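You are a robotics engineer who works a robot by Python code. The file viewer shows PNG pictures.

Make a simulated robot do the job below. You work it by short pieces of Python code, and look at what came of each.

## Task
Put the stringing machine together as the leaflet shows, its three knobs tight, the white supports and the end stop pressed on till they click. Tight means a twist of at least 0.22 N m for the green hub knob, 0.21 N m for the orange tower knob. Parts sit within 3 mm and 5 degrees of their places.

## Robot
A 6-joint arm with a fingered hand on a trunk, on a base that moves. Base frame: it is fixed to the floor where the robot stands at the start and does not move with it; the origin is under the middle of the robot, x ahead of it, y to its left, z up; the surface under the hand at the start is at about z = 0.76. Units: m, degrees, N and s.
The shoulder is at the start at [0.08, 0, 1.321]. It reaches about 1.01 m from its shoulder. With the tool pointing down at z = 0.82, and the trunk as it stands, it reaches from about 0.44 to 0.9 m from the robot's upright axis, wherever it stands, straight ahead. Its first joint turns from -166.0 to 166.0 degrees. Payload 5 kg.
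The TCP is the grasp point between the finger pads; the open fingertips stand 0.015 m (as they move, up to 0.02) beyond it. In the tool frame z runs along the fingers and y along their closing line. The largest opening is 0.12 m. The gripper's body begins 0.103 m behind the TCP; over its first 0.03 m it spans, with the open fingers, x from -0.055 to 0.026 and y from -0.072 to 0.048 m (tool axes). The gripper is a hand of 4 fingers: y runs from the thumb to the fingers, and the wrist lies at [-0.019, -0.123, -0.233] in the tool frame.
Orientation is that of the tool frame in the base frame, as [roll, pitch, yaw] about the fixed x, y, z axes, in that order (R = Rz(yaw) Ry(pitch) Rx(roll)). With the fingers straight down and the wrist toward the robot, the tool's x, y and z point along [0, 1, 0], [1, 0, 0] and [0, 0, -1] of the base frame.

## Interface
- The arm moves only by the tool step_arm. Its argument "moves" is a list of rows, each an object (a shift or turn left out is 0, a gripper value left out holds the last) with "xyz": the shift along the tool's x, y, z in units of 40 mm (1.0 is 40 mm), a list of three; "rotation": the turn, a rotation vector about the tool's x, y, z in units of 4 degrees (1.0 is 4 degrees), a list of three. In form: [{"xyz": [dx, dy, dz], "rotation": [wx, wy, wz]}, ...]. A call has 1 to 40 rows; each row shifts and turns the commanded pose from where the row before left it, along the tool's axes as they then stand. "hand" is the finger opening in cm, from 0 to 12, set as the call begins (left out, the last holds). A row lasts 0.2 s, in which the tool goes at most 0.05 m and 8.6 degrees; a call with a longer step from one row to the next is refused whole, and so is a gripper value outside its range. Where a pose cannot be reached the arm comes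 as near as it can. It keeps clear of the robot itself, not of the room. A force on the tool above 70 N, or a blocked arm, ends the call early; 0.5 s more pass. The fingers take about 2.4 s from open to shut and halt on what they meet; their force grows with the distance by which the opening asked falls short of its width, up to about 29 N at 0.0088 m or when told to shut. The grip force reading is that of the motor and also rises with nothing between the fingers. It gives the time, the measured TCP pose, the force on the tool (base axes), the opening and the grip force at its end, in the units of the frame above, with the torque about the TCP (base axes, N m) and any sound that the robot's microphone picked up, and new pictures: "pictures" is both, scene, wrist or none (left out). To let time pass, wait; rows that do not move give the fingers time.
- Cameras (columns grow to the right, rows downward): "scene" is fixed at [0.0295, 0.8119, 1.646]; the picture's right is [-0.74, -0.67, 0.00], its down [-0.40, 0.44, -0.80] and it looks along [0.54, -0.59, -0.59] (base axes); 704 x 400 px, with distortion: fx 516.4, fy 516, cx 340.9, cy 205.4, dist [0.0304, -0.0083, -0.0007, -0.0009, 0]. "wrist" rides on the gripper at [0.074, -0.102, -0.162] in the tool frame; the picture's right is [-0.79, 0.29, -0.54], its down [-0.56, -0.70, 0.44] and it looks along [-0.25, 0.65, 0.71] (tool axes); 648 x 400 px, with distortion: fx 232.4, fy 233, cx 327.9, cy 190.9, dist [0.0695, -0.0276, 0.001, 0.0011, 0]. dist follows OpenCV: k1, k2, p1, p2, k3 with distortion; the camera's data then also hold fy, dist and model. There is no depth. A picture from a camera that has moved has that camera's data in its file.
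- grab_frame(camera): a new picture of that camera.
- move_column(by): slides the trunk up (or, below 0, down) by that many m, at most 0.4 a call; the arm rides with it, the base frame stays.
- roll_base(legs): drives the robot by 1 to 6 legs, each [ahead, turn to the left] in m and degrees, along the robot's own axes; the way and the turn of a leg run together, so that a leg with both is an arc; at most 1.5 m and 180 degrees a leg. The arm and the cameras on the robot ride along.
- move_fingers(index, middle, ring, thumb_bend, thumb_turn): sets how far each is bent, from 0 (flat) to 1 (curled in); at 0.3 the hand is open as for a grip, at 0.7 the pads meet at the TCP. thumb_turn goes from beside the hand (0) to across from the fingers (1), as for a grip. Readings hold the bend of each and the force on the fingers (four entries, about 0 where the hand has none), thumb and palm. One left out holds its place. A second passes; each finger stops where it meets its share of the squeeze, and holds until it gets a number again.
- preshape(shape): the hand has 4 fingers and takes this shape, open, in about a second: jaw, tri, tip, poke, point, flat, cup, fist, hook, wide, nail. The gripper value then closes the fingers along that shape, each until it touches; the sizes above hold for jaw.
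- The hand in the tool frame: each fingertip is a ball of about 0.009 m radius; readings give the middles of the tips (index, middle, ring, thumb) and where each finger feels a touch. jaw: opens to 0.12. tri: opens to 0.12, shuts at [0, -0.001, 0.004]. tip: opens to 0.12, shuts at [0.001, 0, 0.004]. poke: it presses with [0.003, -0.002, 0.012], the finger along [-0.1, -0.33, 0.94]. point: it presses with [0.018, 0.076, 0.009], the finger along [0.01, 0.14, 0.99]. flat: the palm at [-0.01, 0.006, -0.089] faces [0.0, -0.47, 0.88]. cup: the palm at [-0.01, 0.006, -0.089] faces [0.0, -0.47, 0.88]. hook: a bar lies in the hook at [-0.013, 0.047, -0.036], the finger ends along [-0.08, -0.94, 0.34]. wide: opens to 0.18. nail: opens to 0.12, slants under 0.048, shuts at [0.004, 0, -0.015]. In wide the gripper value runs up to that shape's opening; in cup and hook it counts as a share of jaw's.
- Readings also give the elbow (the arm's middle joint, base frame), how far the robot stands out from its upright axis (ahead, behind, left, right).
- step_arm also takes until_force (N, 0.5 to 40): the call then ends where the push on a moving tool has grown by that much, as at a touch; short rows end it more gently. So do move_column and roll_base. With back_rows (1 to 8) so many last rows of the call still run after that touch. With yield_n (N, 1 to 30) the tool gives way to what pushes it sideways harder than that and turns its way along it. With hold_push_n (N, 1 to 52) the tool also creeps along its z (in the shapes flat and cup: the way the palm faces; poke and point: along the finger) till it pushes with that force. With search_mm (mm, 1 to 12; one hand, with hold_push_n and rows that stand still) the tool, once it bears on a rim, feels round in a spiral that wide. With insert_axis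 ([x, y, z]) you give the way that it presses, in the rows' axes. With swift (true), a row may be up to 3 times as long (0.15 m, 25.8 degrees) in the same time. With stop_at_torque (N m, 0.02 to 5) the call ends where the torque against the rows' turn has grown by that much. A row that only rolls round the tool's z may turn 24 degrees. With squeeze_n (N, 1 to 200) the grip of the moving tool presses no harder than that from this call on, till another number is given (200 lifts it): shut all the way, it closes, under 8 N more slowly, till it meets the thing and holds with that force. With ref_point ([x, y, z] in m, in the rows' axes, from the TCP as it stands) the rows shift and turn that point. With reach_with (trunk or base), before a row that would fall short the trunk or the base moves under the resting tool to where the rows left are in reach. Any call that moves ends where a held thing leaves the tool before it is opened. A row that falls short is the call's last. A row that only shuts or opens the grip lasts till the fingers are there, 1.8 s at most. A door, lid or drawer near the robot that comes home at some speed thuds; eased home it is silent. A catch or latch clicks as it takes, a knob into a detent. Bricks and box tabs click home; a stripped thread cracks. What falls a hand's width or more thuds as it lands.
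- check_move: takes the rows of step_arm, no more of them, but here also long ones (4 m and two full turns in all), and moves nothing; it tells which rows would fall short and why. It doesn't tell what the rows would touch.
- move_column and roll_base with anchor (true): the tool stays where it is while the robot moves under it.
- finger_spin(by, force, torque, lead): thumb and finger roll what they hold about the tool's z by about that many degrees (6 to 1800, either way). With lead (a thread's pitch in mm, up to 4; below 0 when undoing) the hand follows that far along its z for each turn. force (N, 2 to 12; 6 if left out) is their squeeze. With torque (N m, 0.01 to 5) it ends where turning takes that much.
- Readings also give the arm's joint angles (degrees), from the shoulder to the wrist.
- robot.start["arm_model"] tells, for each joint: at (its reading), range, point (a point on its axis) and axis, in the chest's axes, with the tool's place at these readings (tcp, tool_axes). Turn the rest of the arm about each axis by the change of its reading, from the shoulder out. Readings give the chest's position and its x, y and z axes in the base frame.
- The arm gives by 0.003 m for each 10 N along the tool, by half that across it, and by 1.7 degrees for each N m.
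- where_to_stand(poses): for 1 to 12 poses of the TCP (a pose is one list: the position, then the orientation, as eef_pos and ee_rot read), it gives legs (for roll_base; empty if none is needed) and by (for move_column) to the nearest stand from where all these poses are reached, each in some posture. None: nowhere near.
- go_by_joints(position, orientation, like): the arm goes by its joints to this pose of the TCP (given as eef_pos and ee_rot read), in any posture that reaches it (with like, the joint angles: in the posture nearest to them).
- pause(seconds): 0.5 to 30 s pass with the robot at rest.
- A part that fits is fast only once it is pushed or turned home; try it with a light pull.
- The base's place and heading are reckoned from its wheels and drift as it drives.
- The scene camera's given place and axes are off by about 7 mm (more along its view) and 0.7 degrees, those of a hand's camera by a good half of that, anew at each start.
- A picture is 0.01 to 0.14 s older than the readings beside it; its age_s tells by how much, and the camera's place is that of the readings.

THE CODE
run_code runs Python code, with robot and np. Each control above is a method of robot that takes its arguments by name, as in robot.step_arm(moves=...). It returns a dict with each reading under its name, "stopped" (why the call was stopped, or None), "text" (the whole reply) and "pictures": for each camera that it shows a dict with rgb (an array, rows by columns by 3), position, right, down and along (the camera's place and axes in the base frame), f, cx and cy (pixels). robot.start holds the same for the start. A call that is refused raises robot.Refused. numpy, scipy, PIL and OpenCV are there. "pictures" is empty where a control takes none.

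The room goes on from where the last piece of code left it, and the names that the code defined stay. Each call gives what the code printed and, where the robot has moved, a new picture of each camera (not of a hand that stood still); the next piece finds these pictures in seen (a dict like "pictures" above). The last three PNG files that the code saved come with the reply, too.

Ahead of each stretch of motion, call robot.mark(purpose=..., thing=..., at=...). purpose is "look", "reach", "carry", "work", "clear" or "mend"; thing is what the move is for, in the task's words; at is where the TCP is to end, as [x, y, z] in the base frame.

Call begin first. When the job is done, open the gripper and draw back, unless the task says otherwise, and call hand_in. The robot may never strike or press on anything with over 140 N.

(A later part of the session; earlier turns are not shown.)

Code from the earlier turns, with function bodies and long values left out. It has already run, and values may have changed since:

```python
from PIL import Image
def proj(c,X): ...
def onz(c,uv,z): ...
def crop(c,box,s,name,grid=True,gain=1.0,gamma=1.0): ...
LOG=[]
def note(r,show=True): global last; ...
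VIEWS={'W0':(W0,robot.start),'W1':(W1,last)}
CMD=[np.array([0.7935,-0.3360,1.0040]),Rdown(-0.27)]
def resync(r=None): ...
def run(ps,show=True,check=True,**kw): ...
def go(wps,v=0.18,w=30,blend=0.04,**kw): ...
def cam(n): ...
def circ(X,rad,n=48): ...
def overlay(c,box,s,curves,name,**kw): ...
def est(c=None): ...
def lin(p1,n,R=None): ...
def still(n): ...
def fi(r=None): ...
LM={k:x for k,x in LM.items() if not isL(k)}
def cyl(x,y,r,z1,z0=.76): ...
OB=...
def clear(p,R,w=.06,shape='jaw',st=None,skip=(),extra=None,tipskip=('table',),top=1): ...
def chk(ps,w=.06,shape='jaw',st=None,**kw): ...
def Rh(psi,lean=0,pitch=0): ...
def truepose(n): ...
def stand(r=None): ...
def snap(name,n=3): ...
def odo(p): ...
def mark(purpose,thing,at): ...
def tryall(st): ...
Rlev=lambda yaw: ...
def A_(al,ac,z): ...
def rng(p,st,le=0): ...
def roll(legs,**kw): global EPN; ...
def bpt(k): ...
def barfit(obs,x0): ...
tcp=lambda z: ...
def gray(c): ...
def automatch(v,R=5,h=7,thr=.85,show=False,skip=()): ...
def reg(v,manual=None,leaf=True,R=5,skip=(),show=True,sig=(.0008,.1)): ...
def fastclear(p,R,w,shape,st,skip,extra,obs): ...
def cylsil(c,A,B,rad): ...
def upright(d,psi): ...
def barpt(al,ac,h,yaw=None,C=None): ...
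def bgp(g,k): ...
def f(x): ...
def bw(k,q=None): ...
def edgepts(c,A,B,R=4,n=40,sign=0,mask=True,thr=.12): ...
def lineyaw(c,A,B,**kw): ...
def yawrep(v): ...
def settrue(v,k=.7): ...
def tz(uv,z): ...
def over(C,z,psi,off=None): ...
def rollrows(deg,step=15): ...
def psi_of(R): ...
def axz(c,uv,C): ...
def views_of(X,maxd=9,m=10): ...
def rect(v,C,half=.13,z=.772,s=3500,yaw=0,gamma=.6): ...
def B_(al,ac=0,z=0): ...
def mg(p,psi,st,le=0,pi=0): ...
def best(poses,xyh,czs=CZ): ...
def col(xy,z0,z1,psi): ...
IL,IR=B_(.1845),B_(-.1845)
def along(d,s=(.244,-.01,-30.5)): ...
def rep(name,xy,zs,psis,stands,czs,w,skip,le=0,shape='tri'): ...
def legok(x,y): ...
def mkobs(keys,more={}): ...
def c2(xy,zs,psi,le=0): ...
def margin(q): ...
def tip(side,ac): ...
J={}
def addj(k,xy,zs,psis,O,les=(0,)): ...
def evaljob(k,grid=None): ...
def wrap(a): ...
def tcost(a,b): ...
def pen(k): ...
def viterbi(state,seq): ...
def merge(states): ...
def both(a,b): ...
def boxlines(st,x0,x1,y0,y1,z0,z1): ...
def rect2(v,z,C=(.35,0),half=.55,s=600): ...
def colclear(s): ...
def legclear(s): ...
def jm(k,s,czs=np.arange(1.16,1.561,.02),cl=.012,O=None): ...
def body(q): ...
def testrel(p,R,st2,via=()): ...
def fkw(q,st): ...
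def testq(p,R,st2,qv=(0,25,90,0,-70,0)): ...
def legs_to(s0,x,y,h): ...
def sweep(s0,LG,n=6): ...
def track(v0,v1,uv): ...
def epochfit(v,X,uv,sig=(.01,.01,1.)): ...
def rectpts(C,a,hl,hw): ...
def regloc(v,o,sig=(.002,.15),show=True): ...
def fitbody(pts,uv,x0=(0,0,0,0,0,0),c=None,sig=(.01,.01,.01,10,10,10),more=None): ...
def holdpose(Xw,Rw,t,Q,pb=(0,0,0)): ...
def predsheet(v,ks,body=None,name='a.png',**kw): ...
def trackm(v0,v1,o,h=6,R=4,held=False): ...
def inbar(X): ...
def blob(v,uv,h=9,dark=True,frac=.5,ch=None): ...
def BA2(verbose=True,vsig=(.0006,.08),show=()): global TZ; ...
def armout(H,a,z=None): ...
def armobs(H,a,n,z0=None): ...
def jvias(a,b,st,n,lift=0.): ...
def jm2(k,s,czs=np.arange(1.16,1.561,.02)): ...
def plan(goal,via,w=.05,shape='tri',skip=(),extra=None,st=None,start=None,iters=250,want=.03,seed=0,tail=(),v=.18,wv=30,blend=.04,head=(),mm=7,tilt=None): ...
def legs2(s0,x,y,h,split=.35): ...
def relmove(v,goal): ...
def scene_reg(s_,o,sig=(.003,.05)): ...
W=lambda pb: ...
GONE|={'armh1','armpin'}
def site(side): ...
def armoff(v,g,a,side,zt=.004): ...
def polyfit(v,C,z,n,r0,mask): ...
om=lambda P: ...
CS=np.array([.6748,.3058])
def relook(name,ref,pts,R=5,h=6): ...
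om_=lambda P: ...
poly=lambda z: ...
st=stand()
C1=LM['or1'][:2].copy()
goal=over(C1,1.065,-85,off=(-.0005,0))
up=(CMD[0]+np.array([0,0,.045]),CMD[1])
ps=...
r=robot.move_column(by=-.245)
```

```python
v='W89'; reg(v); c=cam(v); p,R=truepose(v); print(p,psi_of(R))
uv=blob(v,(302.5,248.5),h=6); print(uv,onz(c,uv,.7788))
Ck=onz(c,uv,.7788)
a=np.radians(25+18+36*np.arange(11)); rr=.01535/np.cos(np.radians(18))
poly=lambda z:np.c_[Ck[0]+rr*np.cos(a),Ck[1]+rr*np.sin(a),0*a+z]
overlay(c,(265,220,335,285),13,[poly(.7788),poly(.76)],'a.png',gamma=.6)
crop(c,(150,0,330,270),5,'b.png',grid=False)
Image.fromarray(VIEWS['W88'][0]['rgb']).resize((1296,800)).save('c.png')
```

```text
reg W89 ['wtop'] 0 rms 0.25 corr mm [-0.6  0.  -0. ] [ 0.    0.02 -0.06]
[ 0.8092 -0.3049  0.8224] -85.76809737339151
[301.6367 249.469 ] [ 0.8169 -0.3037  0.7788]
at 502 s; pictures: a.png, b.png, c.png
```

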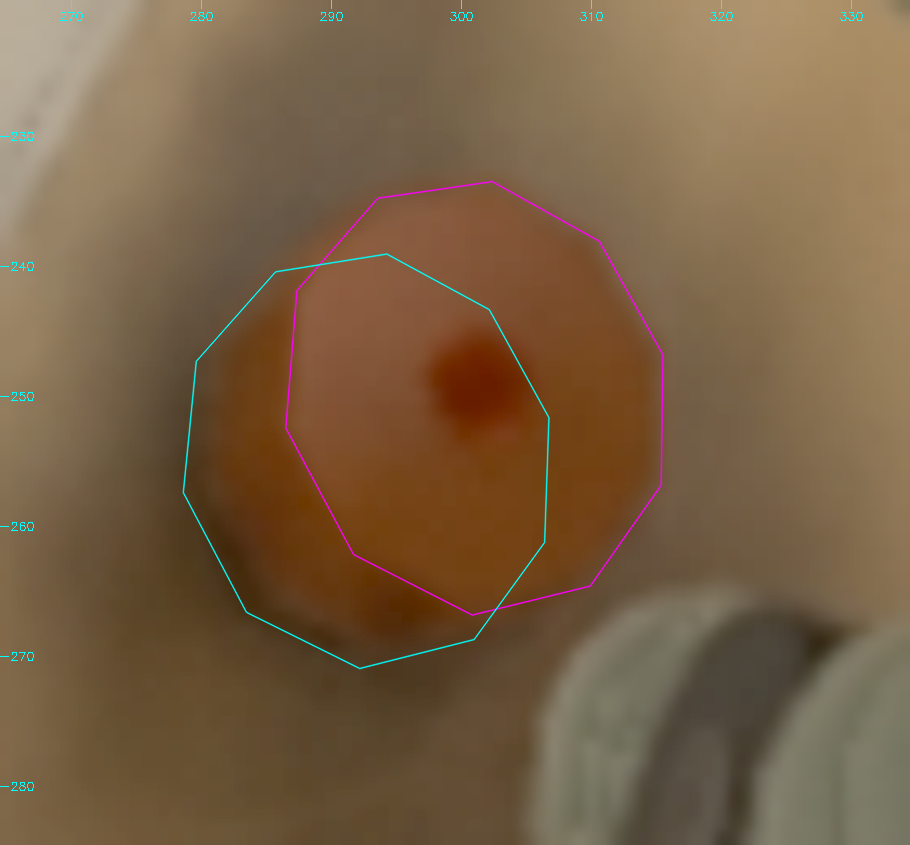

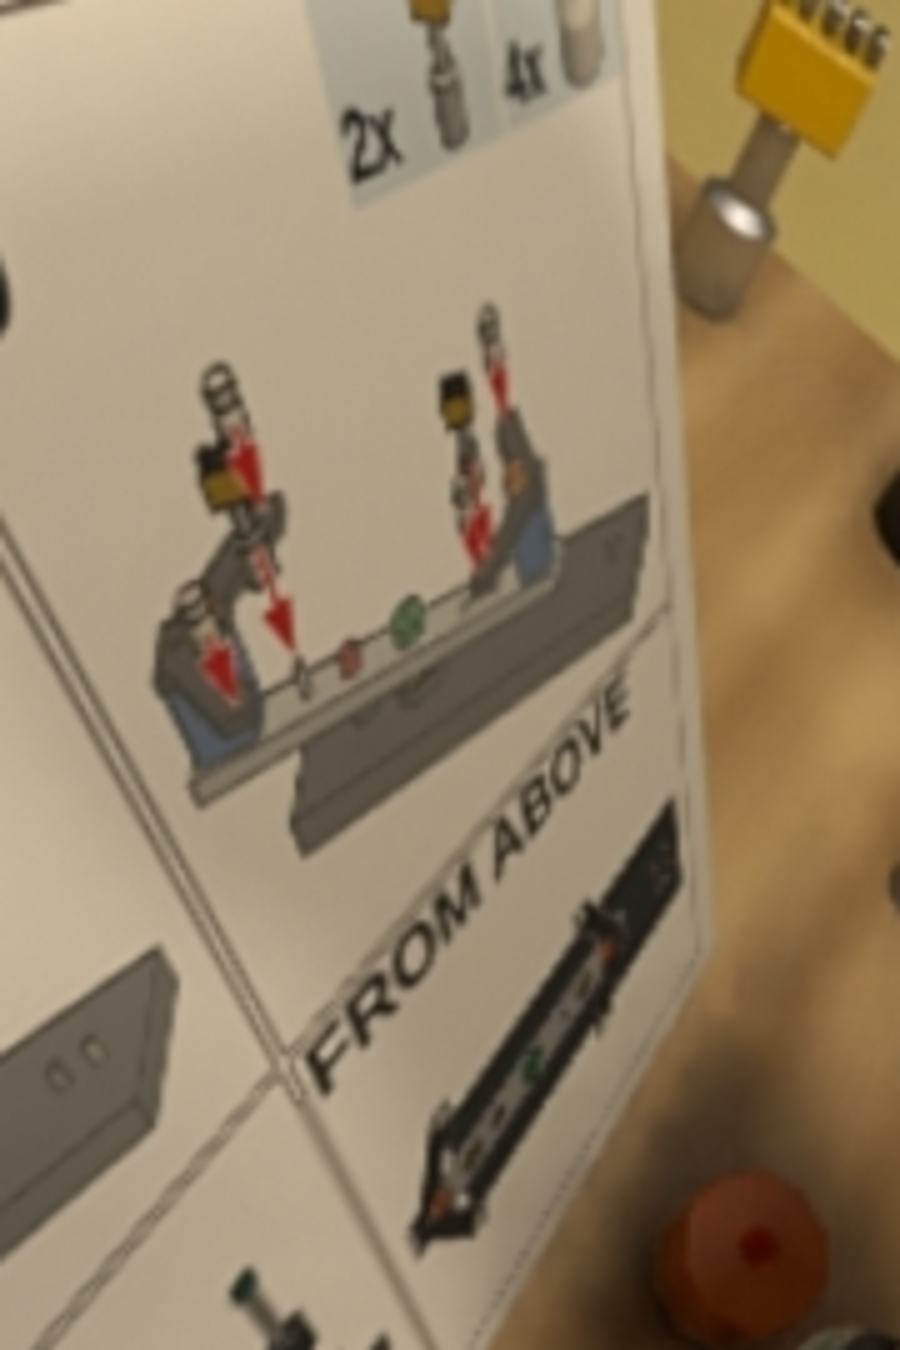

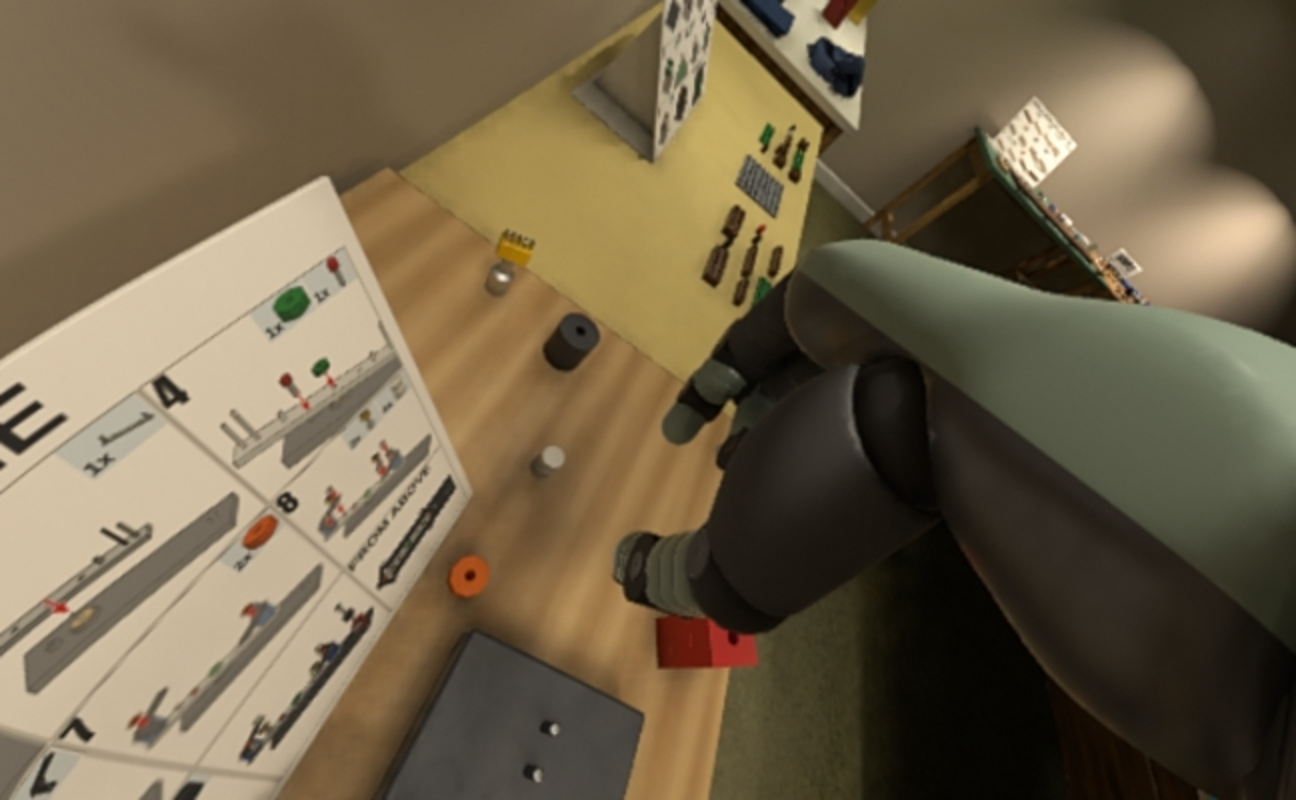

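```python
CMD[0],CMD[1]=truepose('W89'); C1=np.array([.8167,-.3038])
r=go([over(C1,.803,-84,off=(-.001,0)),over(C1,.7785,-84,off=(-.001,0))],v=.06,blend=.01,hand=4.1); fi()
snap('W90'); v='W90'; c=cam(v); p,R=truepose(v); print(p)
uv=blob(v,proj(c,np.array([*C1,.7788]))[0],h=6); print(uv,tz(uv,p[2]-.7788))
crop(c,(280,200,380,290),9,'a.png',gamma=.6)
```

```text
t 503.4 pos [0.8188, -0.3101, 0.7777] rot [-179.8, 0.2, 5.7] F [0.1, -0.3, 0.1] T [0.0, -0.02, 0.02] w 0.0396 ff 0.0 q [-7.9, 46.2, 0.0, 42.7, -33.8, -73.3, 68.3] stop None
{"joints allow a turn about the tool's z of": [10.0, -100.0]}
   meas-cmd mm [ 0.4 -1.6 -0.8] deg [ 0.18  0.22 -0.06]
   tips [0.001, 0.03, 0.0053] [-0.0105, -0.0042, -0.0565] [0.0002, -0.0308, 0.0043] forces [0.0, 0.0, 0.1, 0.0, 0.0, 0.0] bend [0.55, 0.93, 0.95, 0.57, 1.0]
[ 0.816  -0.3052  0.7772]
[333.328  239.2584] [ 0.0006 -0.0005 -0.0016]
at 503 s; pictures: scene, wrist, a.png
```

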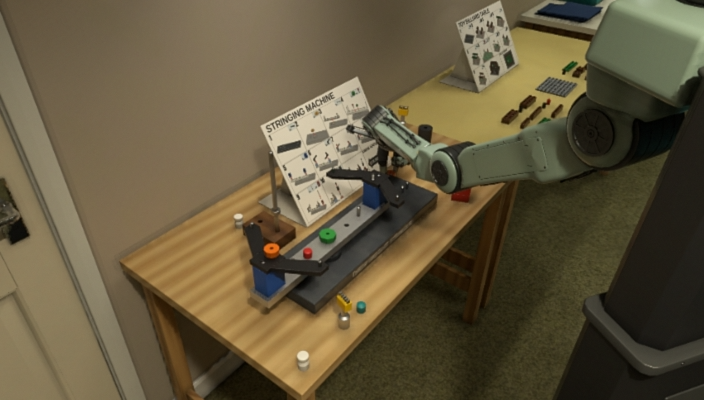

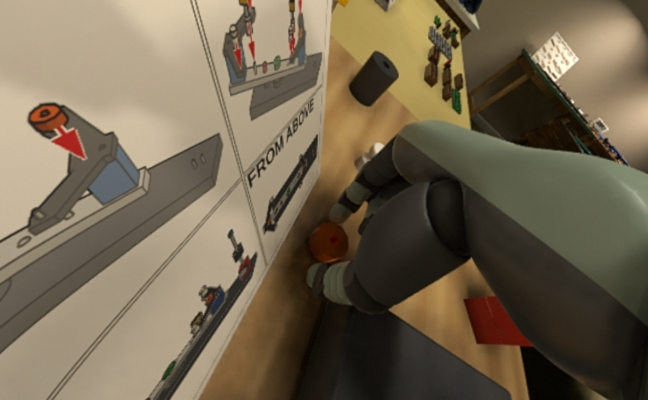

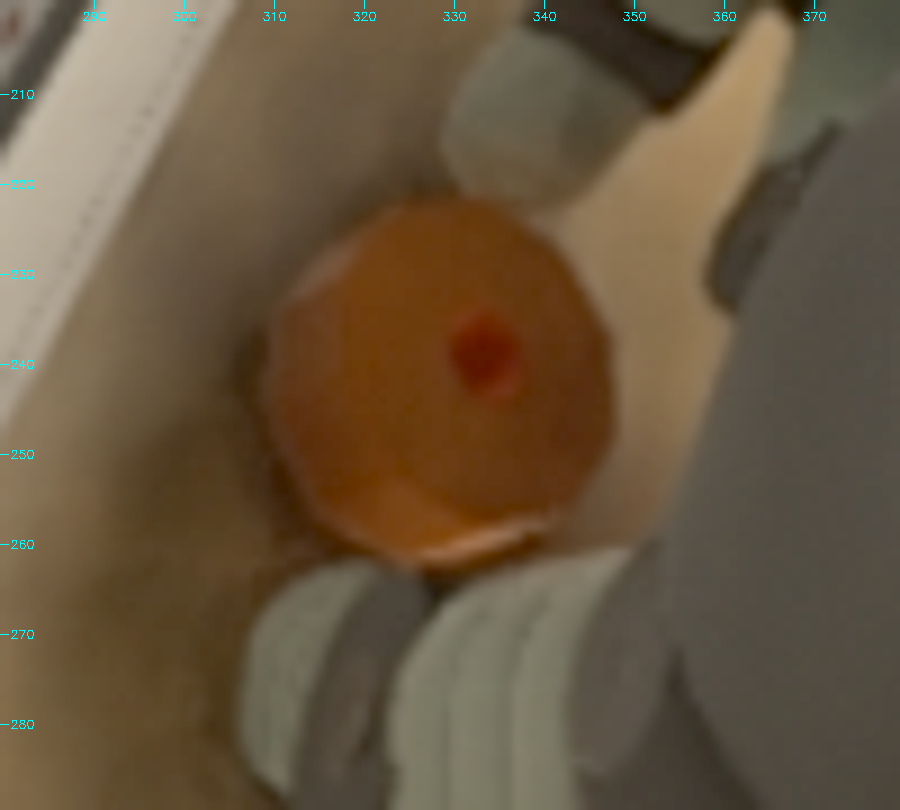

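```python
r=run(still(6),hand=1.5,squeeze_n=18); fi()
OB.pop('or1'); GONE.add('or1') if isinstance(GONE,set) else GONE.append('or1')
snap('W91')
mark('carry','orange tower knob',[IR[0],IR[1],.948])
r=robot.move_column(by=.225); note(r); resync(); fi()
snap('W92'); st=stand(); print(st,IR)
for psi in range(75,-91,-15):
    p,R=over(IR,.945,psi); print(psi, round(mg(p,psi,st)), round(mg(p+[0,0,.05],psi,st)),clear(p,R,.034,'tip',st,skip=('biR','mR0','mR1','mR2','twR','boR'))[0])
crop(cam('W92'),(280,200,380,290),9,'a.png',gamma=.6)
```

```text
t 505.4 pos [0.8188, -0.3102, 0.778] rot [-179.8, 0.2, 5.7] F [0.5, 0.5, 0.3] T [0.01, 0.08, 0.0] w 0.0227 ff 7.3 q [-7.9, 46.2, 0.0, 42.8, -33.8, -73.4, 68.3] stop None
{'mean force': [-0.19, -0.06, 0.29], 'touch': [[0.0021, 0.0149, 0.005], None, None, [-0.0001, -0.0173, 0.0044]], "joints allow a turn about the tool's z of": [10.0, -100.0]}
   meas-cmd mm [ 0.4 -1.7 -0.5] deg [ 0.18  0.22 -0.06]
   tips [0.0009, 0.0209, 0.0047] [-0.0107, -0.0037, -0.0691] [0.0003, -0.0255, 0.0039] forces [8.3, 0.1, 0.0, 0.0, 8.7, 0.1] bend [0.61, 1.0, 1.0, 0.61, 1.0]
t 508.7 pos [0.8198, -0.3098, 1.0015] rot [-179.8, 0.1, 5.7] F [-0.3, -0.1, -0.4] T [0.03, 0.01, -0.04] w 0.0235 ff 8.2 q [-7.9, 46.3, 0.0, 42.6, -33.9, -73.3, 68.4] stop None
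   tips [0.0009, 0.0209, 0.0047] [-0.0114, -0.0029, -0.0707] [0.0011, -0.0256, 0.0036] forces [8.1, 0.0, 0.0, 0.0, 8.1, 0.0] bend [0.6, 1.0, 1.0, 0.61, 1.0]
(0.10050950294143668, 0.0896471587769888, -28.94996296553437, 1.535) [ 0.6966 -0.0632  0.    ]
75 16 9 (0.069, 'bsR', 'tip')
60 22 15 (0.071, 'bsR', 'tip')
45 29 22 (0.073, 'bsR', 'tip')
30 36 29 (0.076, 'bsR', 'tip')
15 42 34 (0.08, 'bsR', 'tip')
0 47 38 (0.082, 'bsR', 'tip')
-15 46 40 (0.078, 'bsR', 'tip')
-30 44 38 (0.074, 'bsR', 'tip')
-45 40 33 (0.072, 'bsR', 'tip')
-60 33 26 (0.069, 'bsR', 'tip')
-75 25 18 (0.068, 'bsR', 'tip')
-90 17 11 (0.068, 'bsR', 'tip')
at 509 s; pictures: scene, wrist, a.png
```

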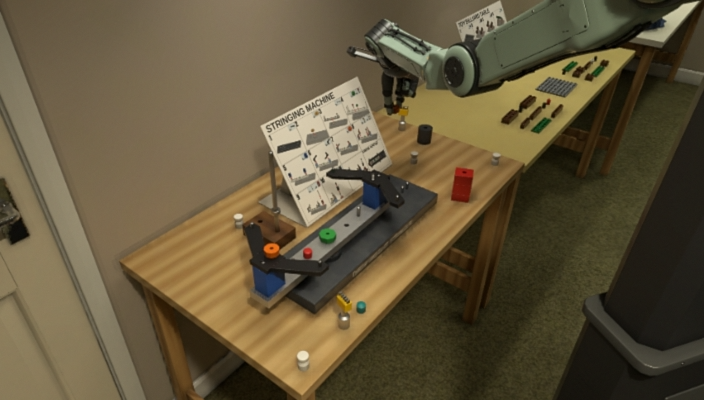

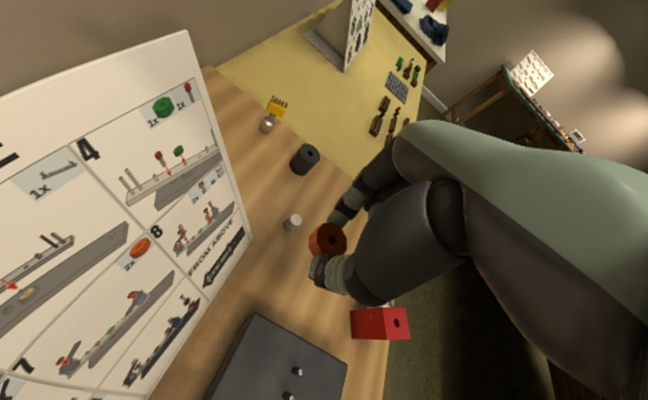

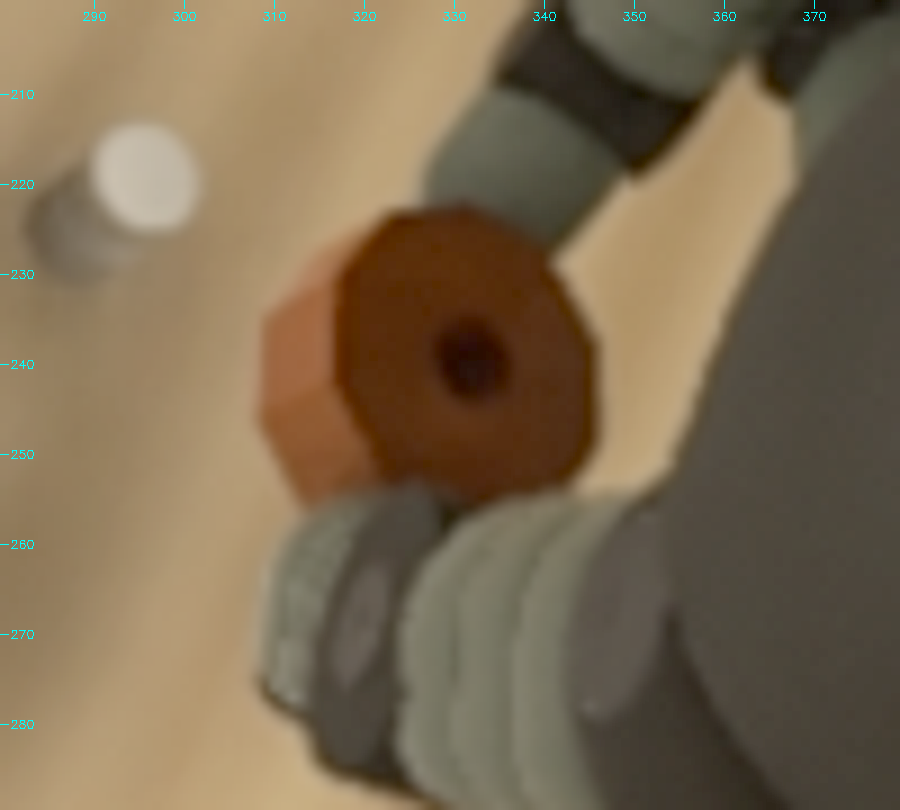

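```python
uv=blob('W92',(331.9,239.5),h=7); print(uv,tz(uv,-.001), tz(blob('W83',(335,240.6),h=7),-.001))
KO=tz(uv,-.001)[:2]; print(KO)
CMD[0],CMD[1]=est()
goal=over(IR,.99,40)
ps=plan(goal,[],w=.03,shape='tip',skip=('biR',),extra=np.array([[0,0,.008,.018]]),v=.2,wv=40)
r=run(ps); fi()
v='W93'; snap(v); reg(v); c=cam(v); p,R=truepose(v); K=p+R@np.array([KO[0],KO[1],0]); print(K,IR)
overlay(c,(260,190,380,280),8,[np.array([[IR[0],IR[1],z] for z in np.linspace(.9232,.94,5)]), np.array([[K[0],K[1],z] for z in np.linspace(.94,p[2]+.001,8)])],'a.png',gamma=.6)
Image.fromarray(c['rgb']).resize((1296,800)).save('b.png')
```

```text
[331.9479 239.4855] [ 0.0015 -0.001  -0.001 ] [-0.0019 -0.0002 -0.001 ]
[ 0.0015 -0.001 ]
rows 19 min joint margin 25 at 18 [(0.03, 'mR1', 'held', 18), (0.03, 'mR2', 'held', 16), (0.041, 'mR0', 'held', 16), (0.048, 'boR', 'held', 14)]
via [] len 0.27
t 512.9 pos [0.6992, -0.0684, 0.9899] rot [180.0, -0.3, 129.9] F [-0.7, 0.0, -0.7] T [0.0, -0.03, -0.01] w 0.0256 ff 8.3 q [-3.7, 17.2, 0.0, 90.4, 33.3, -90.1, -59.9] stop None
{'touch': [[0.0026, 0.015, 0.0046], None, None, [0.0013, -0.017, 0.004]], "joints allow a turn about the tool's z of": [150.0, -60.0]}
   meas-cmd mm [-0.9 -0.4 -0.1] deg [0.23 0.19 0.14]
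   tips [0.0009, 0.0209, 0.0047] [-0.0114, -0.0029, -0.0707] [0.0006, -0.0238, 0.0026] forces [8.6, 0.0, 0.0, 0.1, 9.0, 0.0] bend [0.61, 1.0, 1.0, 0.61, 1.0]
reg W93 ['leafBL', 'rodfoot', 'blkFR', 'leafTL', 'baseBL', 'baseFL', 'wBL', 'bHoleR', 'gTop'] 0 rms 0.46 corr mm [-0.7 -1.7  0.2] [-0.04  0.04 -0.05]
[ 0.695  -0.0645  0.9895] [ 0.6966 -0.0632  0.    ]
at 513 s; pictures: scene, wrist, a.png, b.png
```

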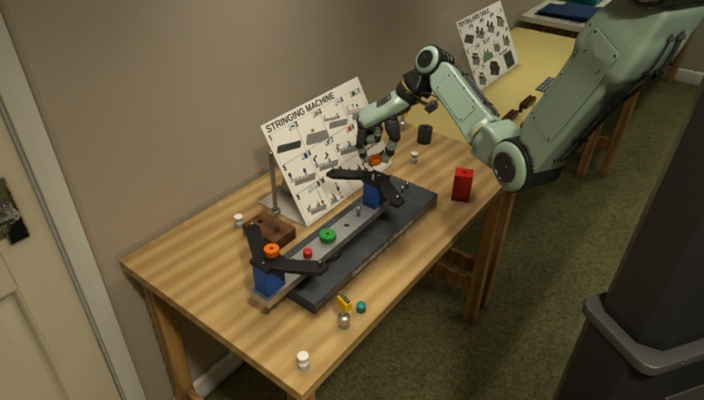

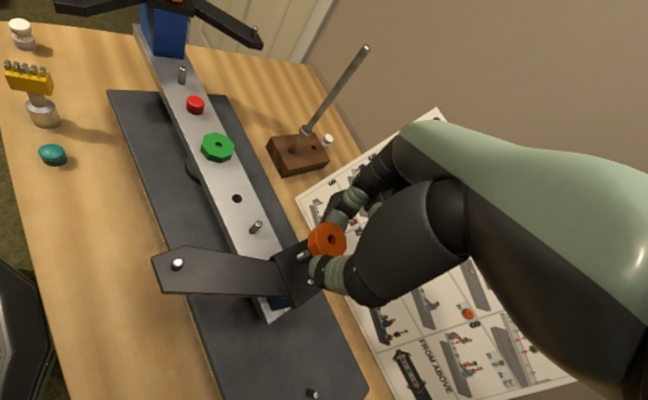

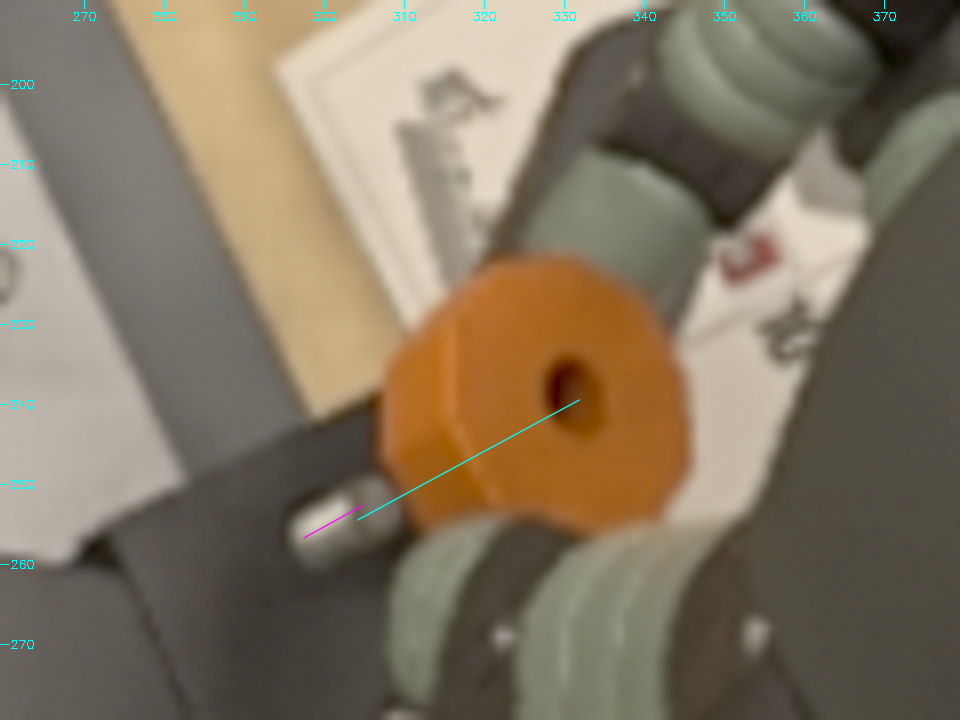

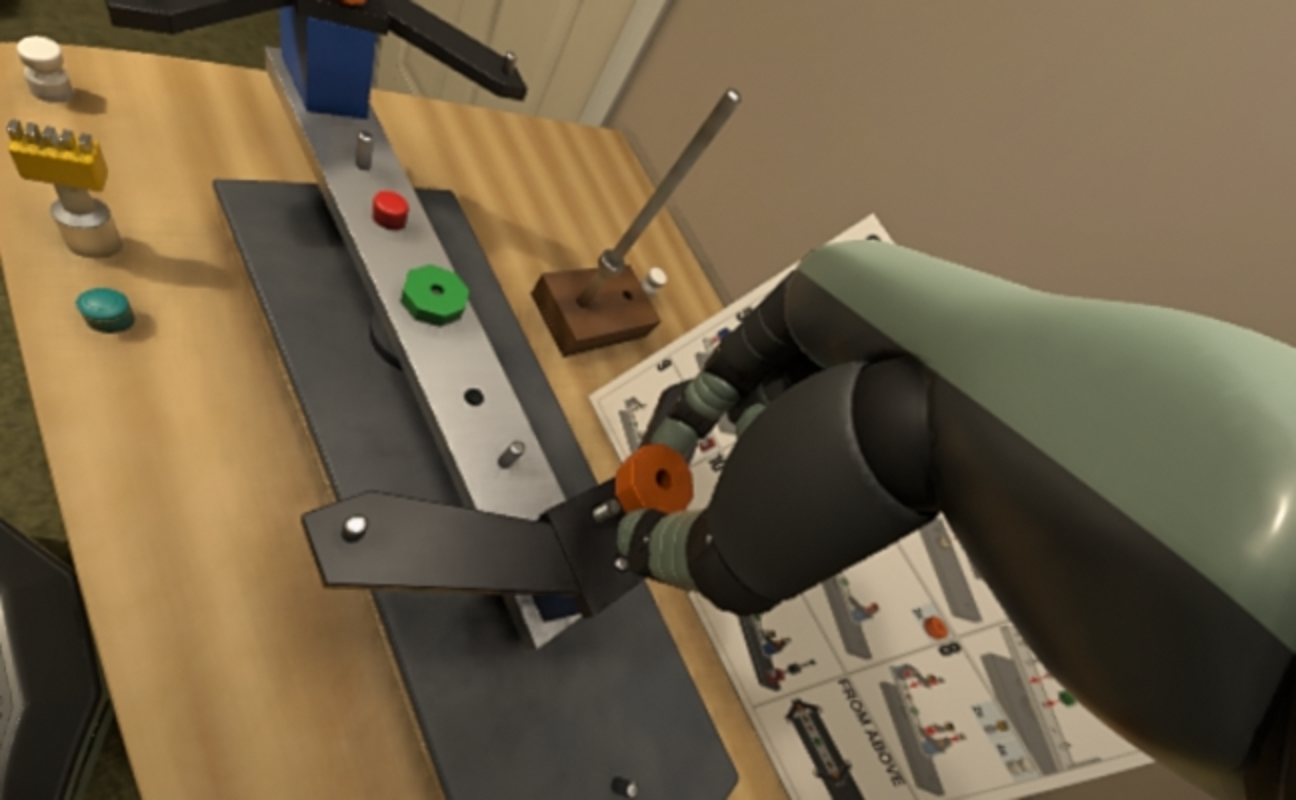

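```python
v='W93'; c=cam(v)
KO=tz((331.3,239.1),-.001)[:2]; print(KO)
CSR=onz(c,np.array((299.1,256.4)),.9232)[:2]; print(CSR,onz(c,np.array((306.3,252.7)),.94))
T=[]
for vv in ['W93','W81']:
    cc=cam(vv); CC=CSR if vv=='W93' else CS; u=proj(cc,np.array([*CC,.932]))[0]
    T.append(overlay(cc,(round(u[0])-14,round(u[1])-12,round(u[0])+14,round(u[1])+12),22,[circ([*CC,.9232],.004),circ([*CC,.94],.004)],None,gamma=.6))
Image.fromarray(np.hstack(T)).save('a.png')
```

```text
[ 0.0021 -0.001 ]
[ 0.6985 -0.0636] [ 0.698  -0.0638  0.94  ]
at 513 s; pictures: a.png
```

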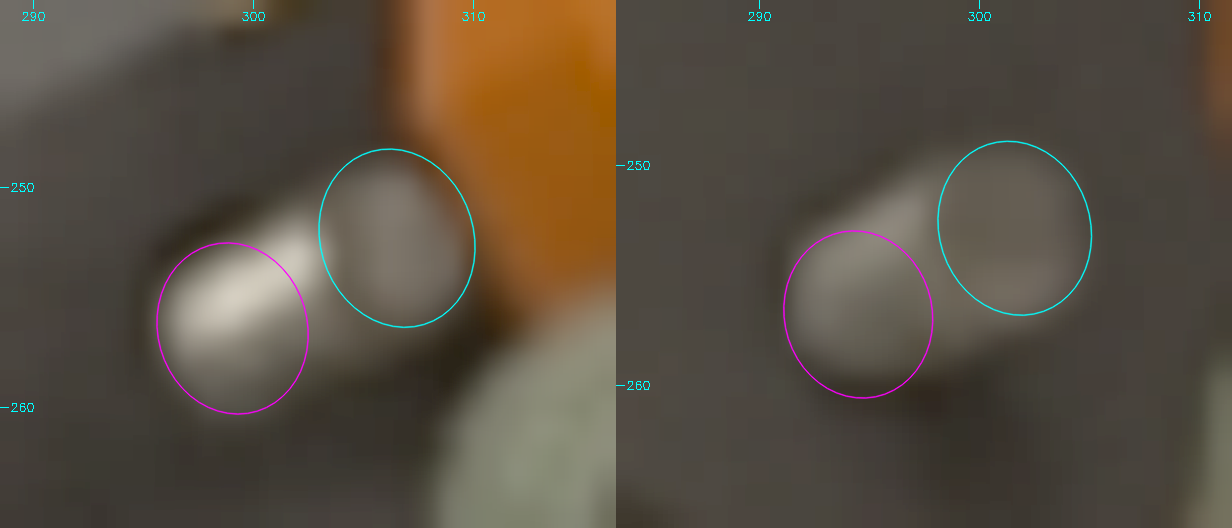

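```python
c=cam('W93')
ptsR={'_tFR':((177.5,262.5),.935),'_sR':((258.5,223.5),.869),'_hole':((237,198.5),.8418),'_g':((218.5,144.5),.8615),'_aT':((152,258),.9232),'_aB':((163,291.5),.9232),'_aI':((270,258.5),.9232),'_lock':((195.5,102),.856),'_tBL':((254.5,29.5),.935),'_bc':((269,321),.8418)}
for k,(uv,z) in ptsR.items(): LM[k]=onz(c,np.array(uv,float),z); GONE.add(k)
CMD[0],CMD[1]=truepose('W93')
go([over(CSR,.976,40),over(CSR,.962,40)],v=.05)
o94=relook('W94','W93',{k:v[0] for k,v in ptsR.items()})
c=cam('W94');p,R=truepose('W94'); K=p+R@np.array([KO[0],KO[1],0]); print(K,CSR)
overlay(c,(280,200,380,280),10,[np.array([[*CSR,z] for z in np.linspace(.9232,.94,5)]), np.array([[K[0],K[1],z] for z in np.linspace(.94,p[2]+.001,8)]),circ([*CSR,.9232],.004)],'a.png',gamma=.7)
```

```text
t 514.5 pos [0.7033, -0.0682, 0.9642] rot [179.9, 0.2, 129.7] F [0.4, -0.5, -0.3] T [0.03, 0.0, -0.03] w 0.0256 ff 8.9 q [-4.0, 16.9, 0.0, 86.2, 33.1, -85.9, -62.2] stop None
{'touch': [[0.0023, 0.0148, 0.0047], None, None, [0.0015, -0.0169, 0.0024]], "joints allow a turn about the tool's z of": [170.0, -120.0]}
   meas-cmd mm [0.9 0.7 2.2] deg [-0.09 -0.21 -0.05]
regloc W94 [-0.5 -1.1 -1. ] [0.08 0.04 0.01] {'_tFR': [-0.1, -0.0], '_sR': [-0.2, -0.1], '_hole': [0.0, 0.1], '_g': [0.0, 0.1], '_aT': [0.1, 0.3], '_aB': [-0.1, -0.3], '_aI': [0.2, 0.3], '_lock': [-0.5, -0.0], '_tBL': [0.4, -0.0], '_bc': [-0.0, -0.1]}
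[ 0.6989 -0.0637  0.9624] [ 0.6985 -0.0636]
at 515 s; pictures: scene, wrist, a.png
```

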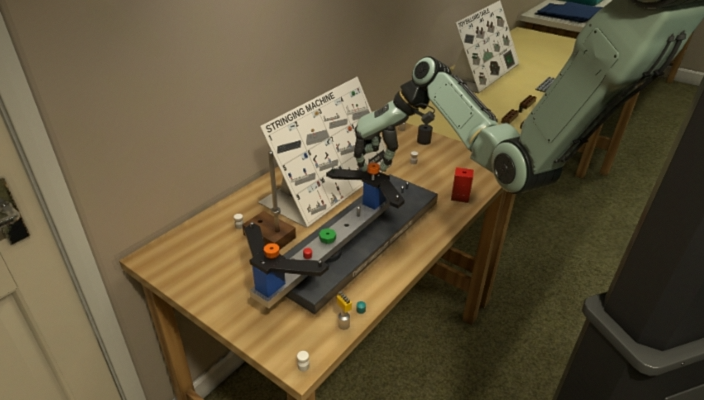

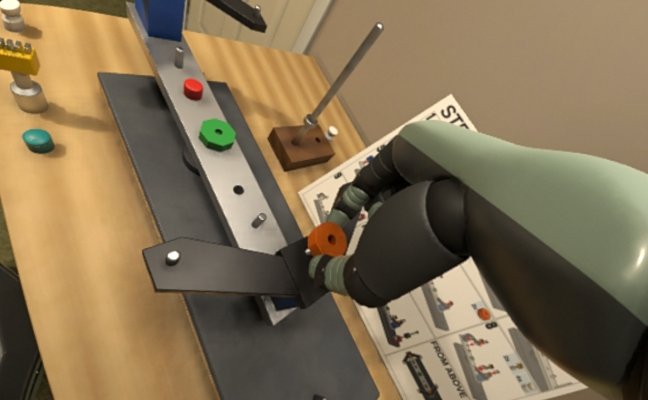

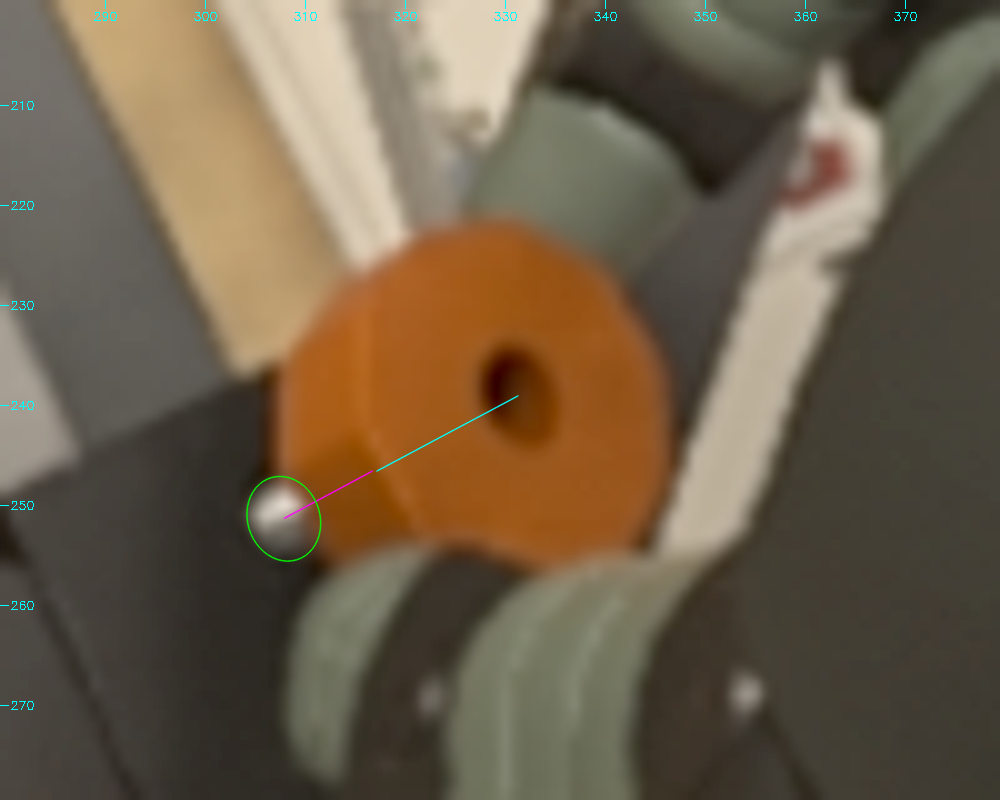

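```python
CMD[0],CMD[1]=truepose('W94')
p,R=over(CSR,.943,40)
r=run(lin(p,8,R),until_force=3); fi()
o95=relook('W95','W94',o94)
p,R=truepose('W95'); K=p+R@np.array([KO[0],KO[1],0]); print(K,CSR)
c=cam('W95')
overlay(c,(280,200,380,280),10,[np.array([[*CSR,z] for z in np.linspace(.9232,.94,5)]), np.array([[K[0],K[1],z] for z in np.linspace(.94,p[2]+.001,8)])],'a.png',gamma=.7)
```

```text
t 516.9 pos [0.7027, -0.067, 0.9467] rot [179.9, 0.2, 129.7] F [-0.3, -1.3, -0.1] T [0.0, 0.01, -0.01] w 0.0259 ff 10.3 q [-4.0, 16.6, 0.0, 83.9, 33.2, -83.7, -63.6] stop stopped in row 8: the force on the tool changed by as much as was asked; the commanded pose now lies on the row's line, as far along as the tool got
{'touch': [[0.0026, 0.0146, 0.0051], None, None, [0.0012, -0.0172, 0.0033]], "joints allow a turn about the tool's z of": [220.0, -100.0], 'stopped in row 8': "the force on the tool changed by as much as was asked; the commanded pose now lies on the row's line, as far along as the tool got"}
   tips [0.0009, 0.0209, 0.0047] [-0.0114, -0.0029, -0.0707] [-0.0012, -0.0243, 0.0025] forces [10.6, 0.1, 0.1, 0.0, 11.1, 0.0] bend [0.61, 1.0, 1.0, 0.6, 1.0]
regloc W95 [-0.4 -3.2 -0.7] [0.04 0.02 0.2 ] {'_sR': [0.0, -0.0], '_hole': [0.2, 0.1], '_g': [0.1, 0.0], '_aI': [0.1, 0.2], '_lock': [-0.9, -0.1], '_bc': [-0.2, -0.2]}
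[ 0.6987 -0.0637  0.9467] [ 0.6985 -0.0636]
at 517 s; pictures: scene, wrist, a.png
```

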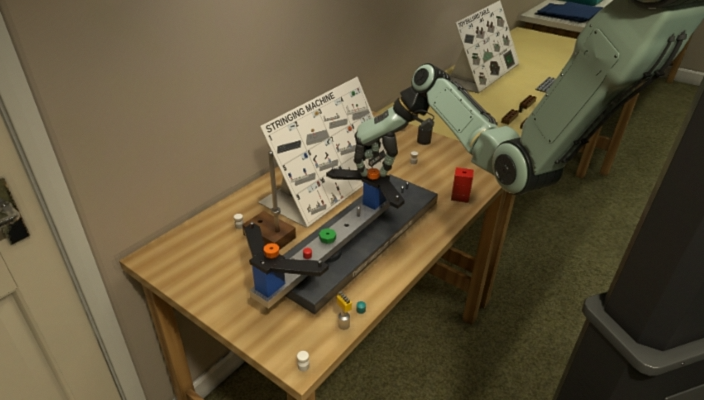

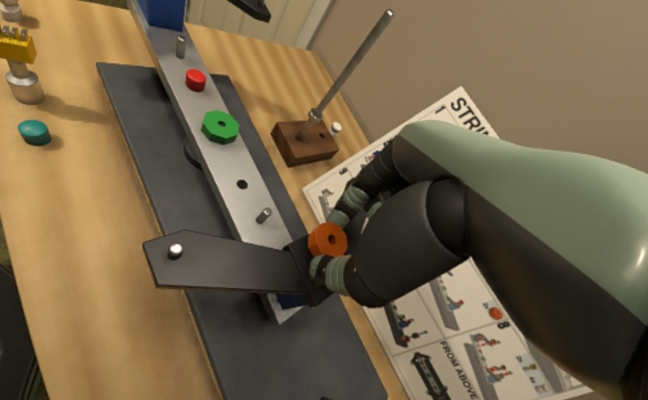

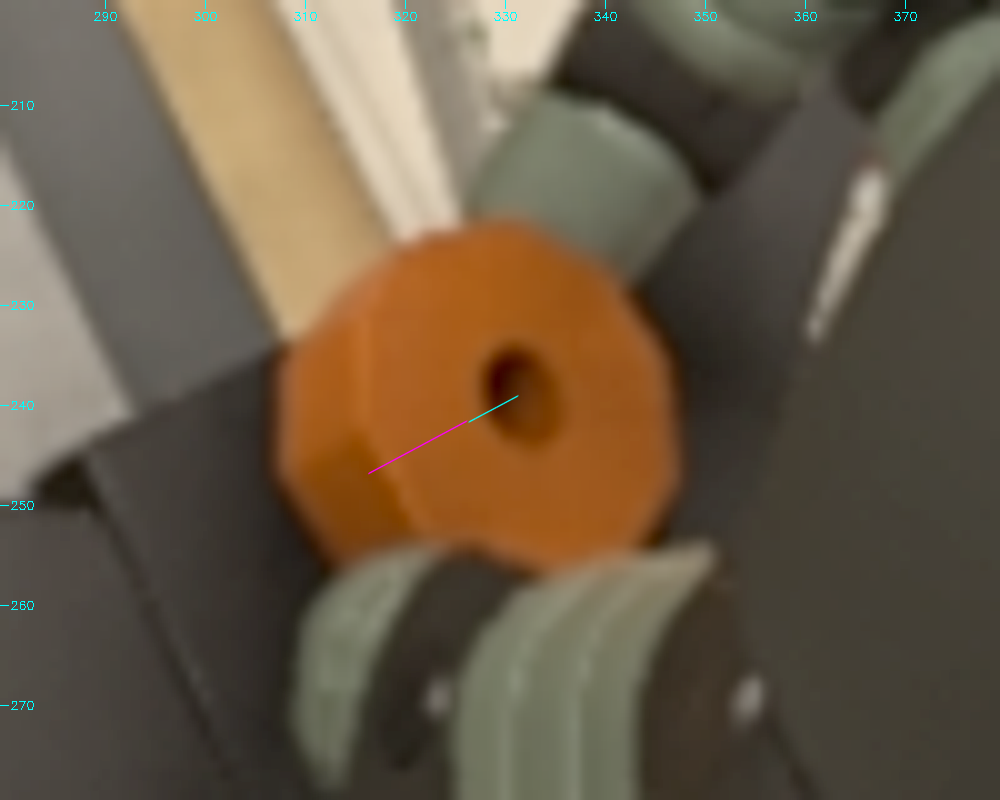

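```python
mark('work','orange tower knob',[*CSR,.942])
r=robot.step_arm(moves=rollrows(80,14),hold_push_n=3,stop_at_torque=.28,ref_point=[KO[0],KO[1],0]); note(r); fi(); resync()
if not r['stopped'] and abs(r['wrist_torque'][2])<.12:
    r=robot.finger_spin(by=1250,lead=1.5,torque=.1,force=6); note(r); fi(); resync(); print(r['text'][-120:])
snap('W96'); print(est())
c=cam('W96'); crop(c,(295,210,370,275),13,'a.png',gamma=.6)
```

```text
t 518.8 pos [0.7013, -0.0688, 0.947] rot [179.9, 0.0, 49.8] F [2.0, 0.5, 2.5] T [-0.02, 0.01, 0.01] w 0.0238 ff 17.4 q [-22.0, 6.7, 0.0, 97.2, -20.2, -72.5, 33.6] stop None
   tips [0.0017, 0.02, 0.0051] [-0.0114, -0.0029, -0.0707] [-0.0016, -0.0243, 0.0032] forces [18.0, 0.1, 0.0, 0.0, 17.0, 0.0] bend [0.62, 1.0, 1.0, 0.61, 1.0]
t 584.8 pos [0.7001, -0.0699, 0.9397] rot [178.9, -0.7, 33.3] F [-0.3, 0.2, 0.0] T [-0.01, 0.0, 0.03] w 0.039 ff 0.1 q [-25.9, 8.9, 0.0, 93.0, -30.0, -78.3, 53.7] stop the twist at the wrist rose to the torque asked for
   tips [0.0001, 0.0291, 0.0046] [-0.0119, -0.0039, -0.0571] [-0.0002, -0.0299, 0.0037] forces [0.3, 0.0, 0.0, 0.0, 0.1, 0.1] bend [0.56, 0.93, 0.95, 0.56, 1.0]
, 0.0], [0.0, 0.0, 1.0]]
fingers rolled: 1148.0
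strokes: 27
stopped: the twist at the wrist rose to the torque asked for
(array([ 0.6987, -0.0651,  0.9402]), array([[ 0.834 ,  0.5514,  0.0195],
       [ 0.5516, -0.8341, -0.0086],
       [ 0.0115,  0.0179, -0.9998]]))
at 585 s; pictures: scene, wrist, a.png
```

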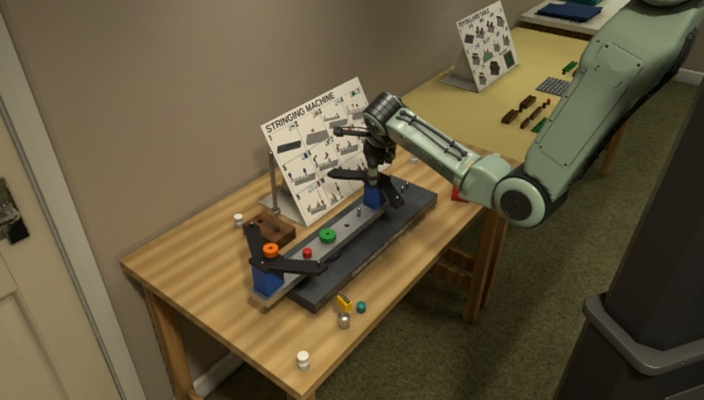

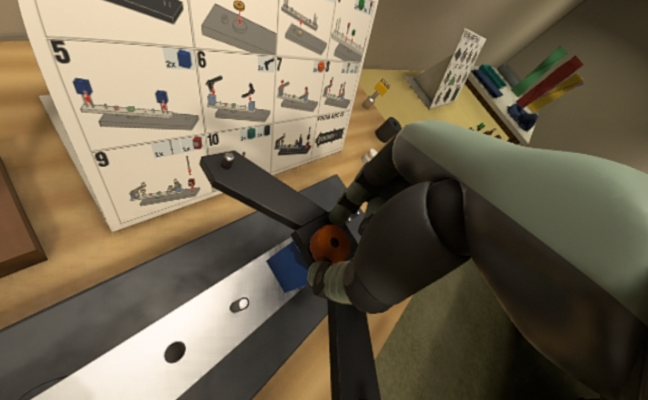

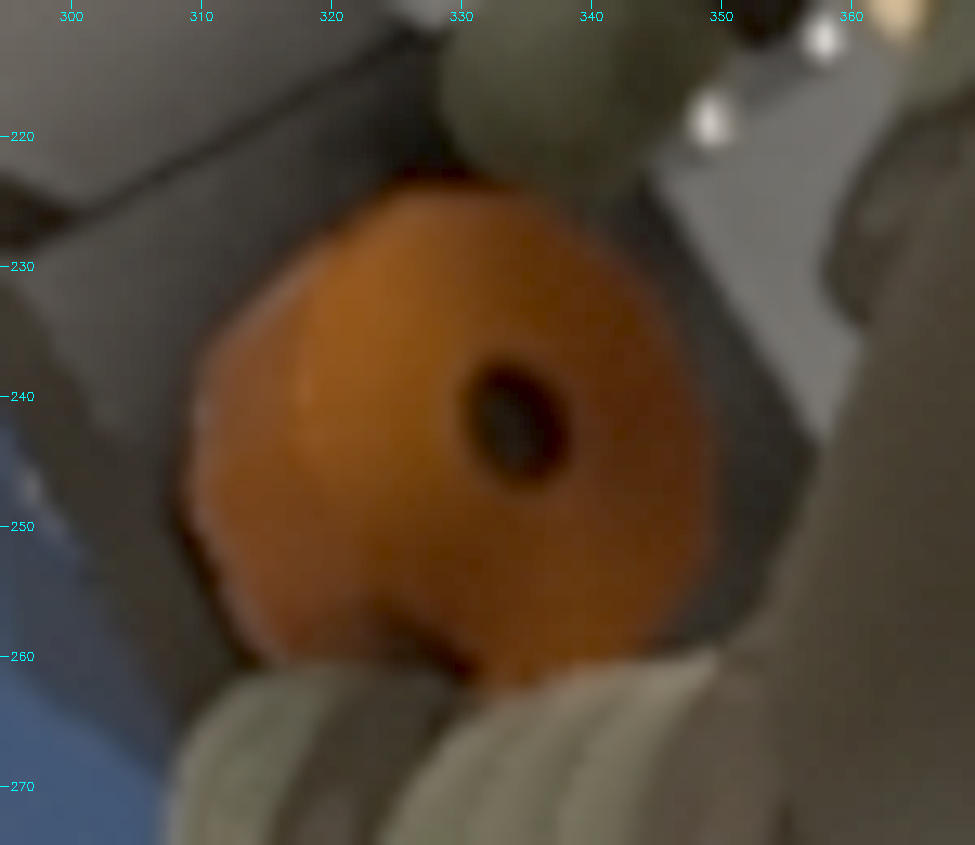

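```python
k=tz((334.4,242.2),-.002); print(k)
CMD[0],CMD[1]=truepose('W96')
p1=CMD[0]+CMD[1]@np.array([k[0]+.0005,k[1]+.0008,-.0007]); R1=Rh(psi_of(CMD[1]))
r=run(lin(p1,2,R1)+[(p1,R1)]*6,hand=0,squeeze_n=22); fi()
r=robot.step_arm(moves=[{'rotation':[0,0,.6]}]*16,stop_at_torque=.27); note(r); fi(); resync()
```

```text
[-0.001  -0.0026 -0.002 ]
t 586.8 pos [0.6986, -0.0689, 0.9412] rot [179.9, -0.1, 33.1] F [-0.6, -2.1, 0.2] T [0.0, 0.0, 0.0] w 0.0241 ff 22.2 q [-25.9, 9.3, 0.0, 93.0, -29.5, -79.6, 53.0] stop None
{'mean force': [0.17, -1.19, 0.26], 'touch': [[0.0028, 0.0143, 0.005], None, None, [0.002, -0.0172, 0.0025]], "joints allow a turn about the tool's z of": [120.0, -190.0]}
   meas-cmd mm [-0.6 -1.  -0. ] deg [-0.03 -0.14 -0.08]
   tips [0.0035, 0.0196, 0.0054] [-0.0126, -0.0016, -0.0686] [-0.0004, -0.0242, 0.0034] forces [19.7, 0.0, 0.0, 0.1, 19.4, 0.0] bend [0.62, 1.0, 1.0, 0.6, 1.0]
t 593.5 pos [0.6983, -0.0687, 0.9412] rot [179.6, 0.0, -4.6] F [-2.0, 0.4, -1.0] T [-0.03, -0.03, 0.24] w 0.0235 ff 22.1 q [-29.9, 19.9, 0.0, 77.9, -37.7, -99.5, 89.4] stop None
   tips [0.0027, 0.0191, 0.0052] [-0.0126, -0.0016, -0.0686] [-0.0004, -0.0242, 0.0034] forces [19.7, 0.1, 0.0, 0.1, 19.9, 0.0] bend [0.63, 1.0, 1.0, 0.6, 1.0]
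at 594 s; pictures: scene, wrist
```

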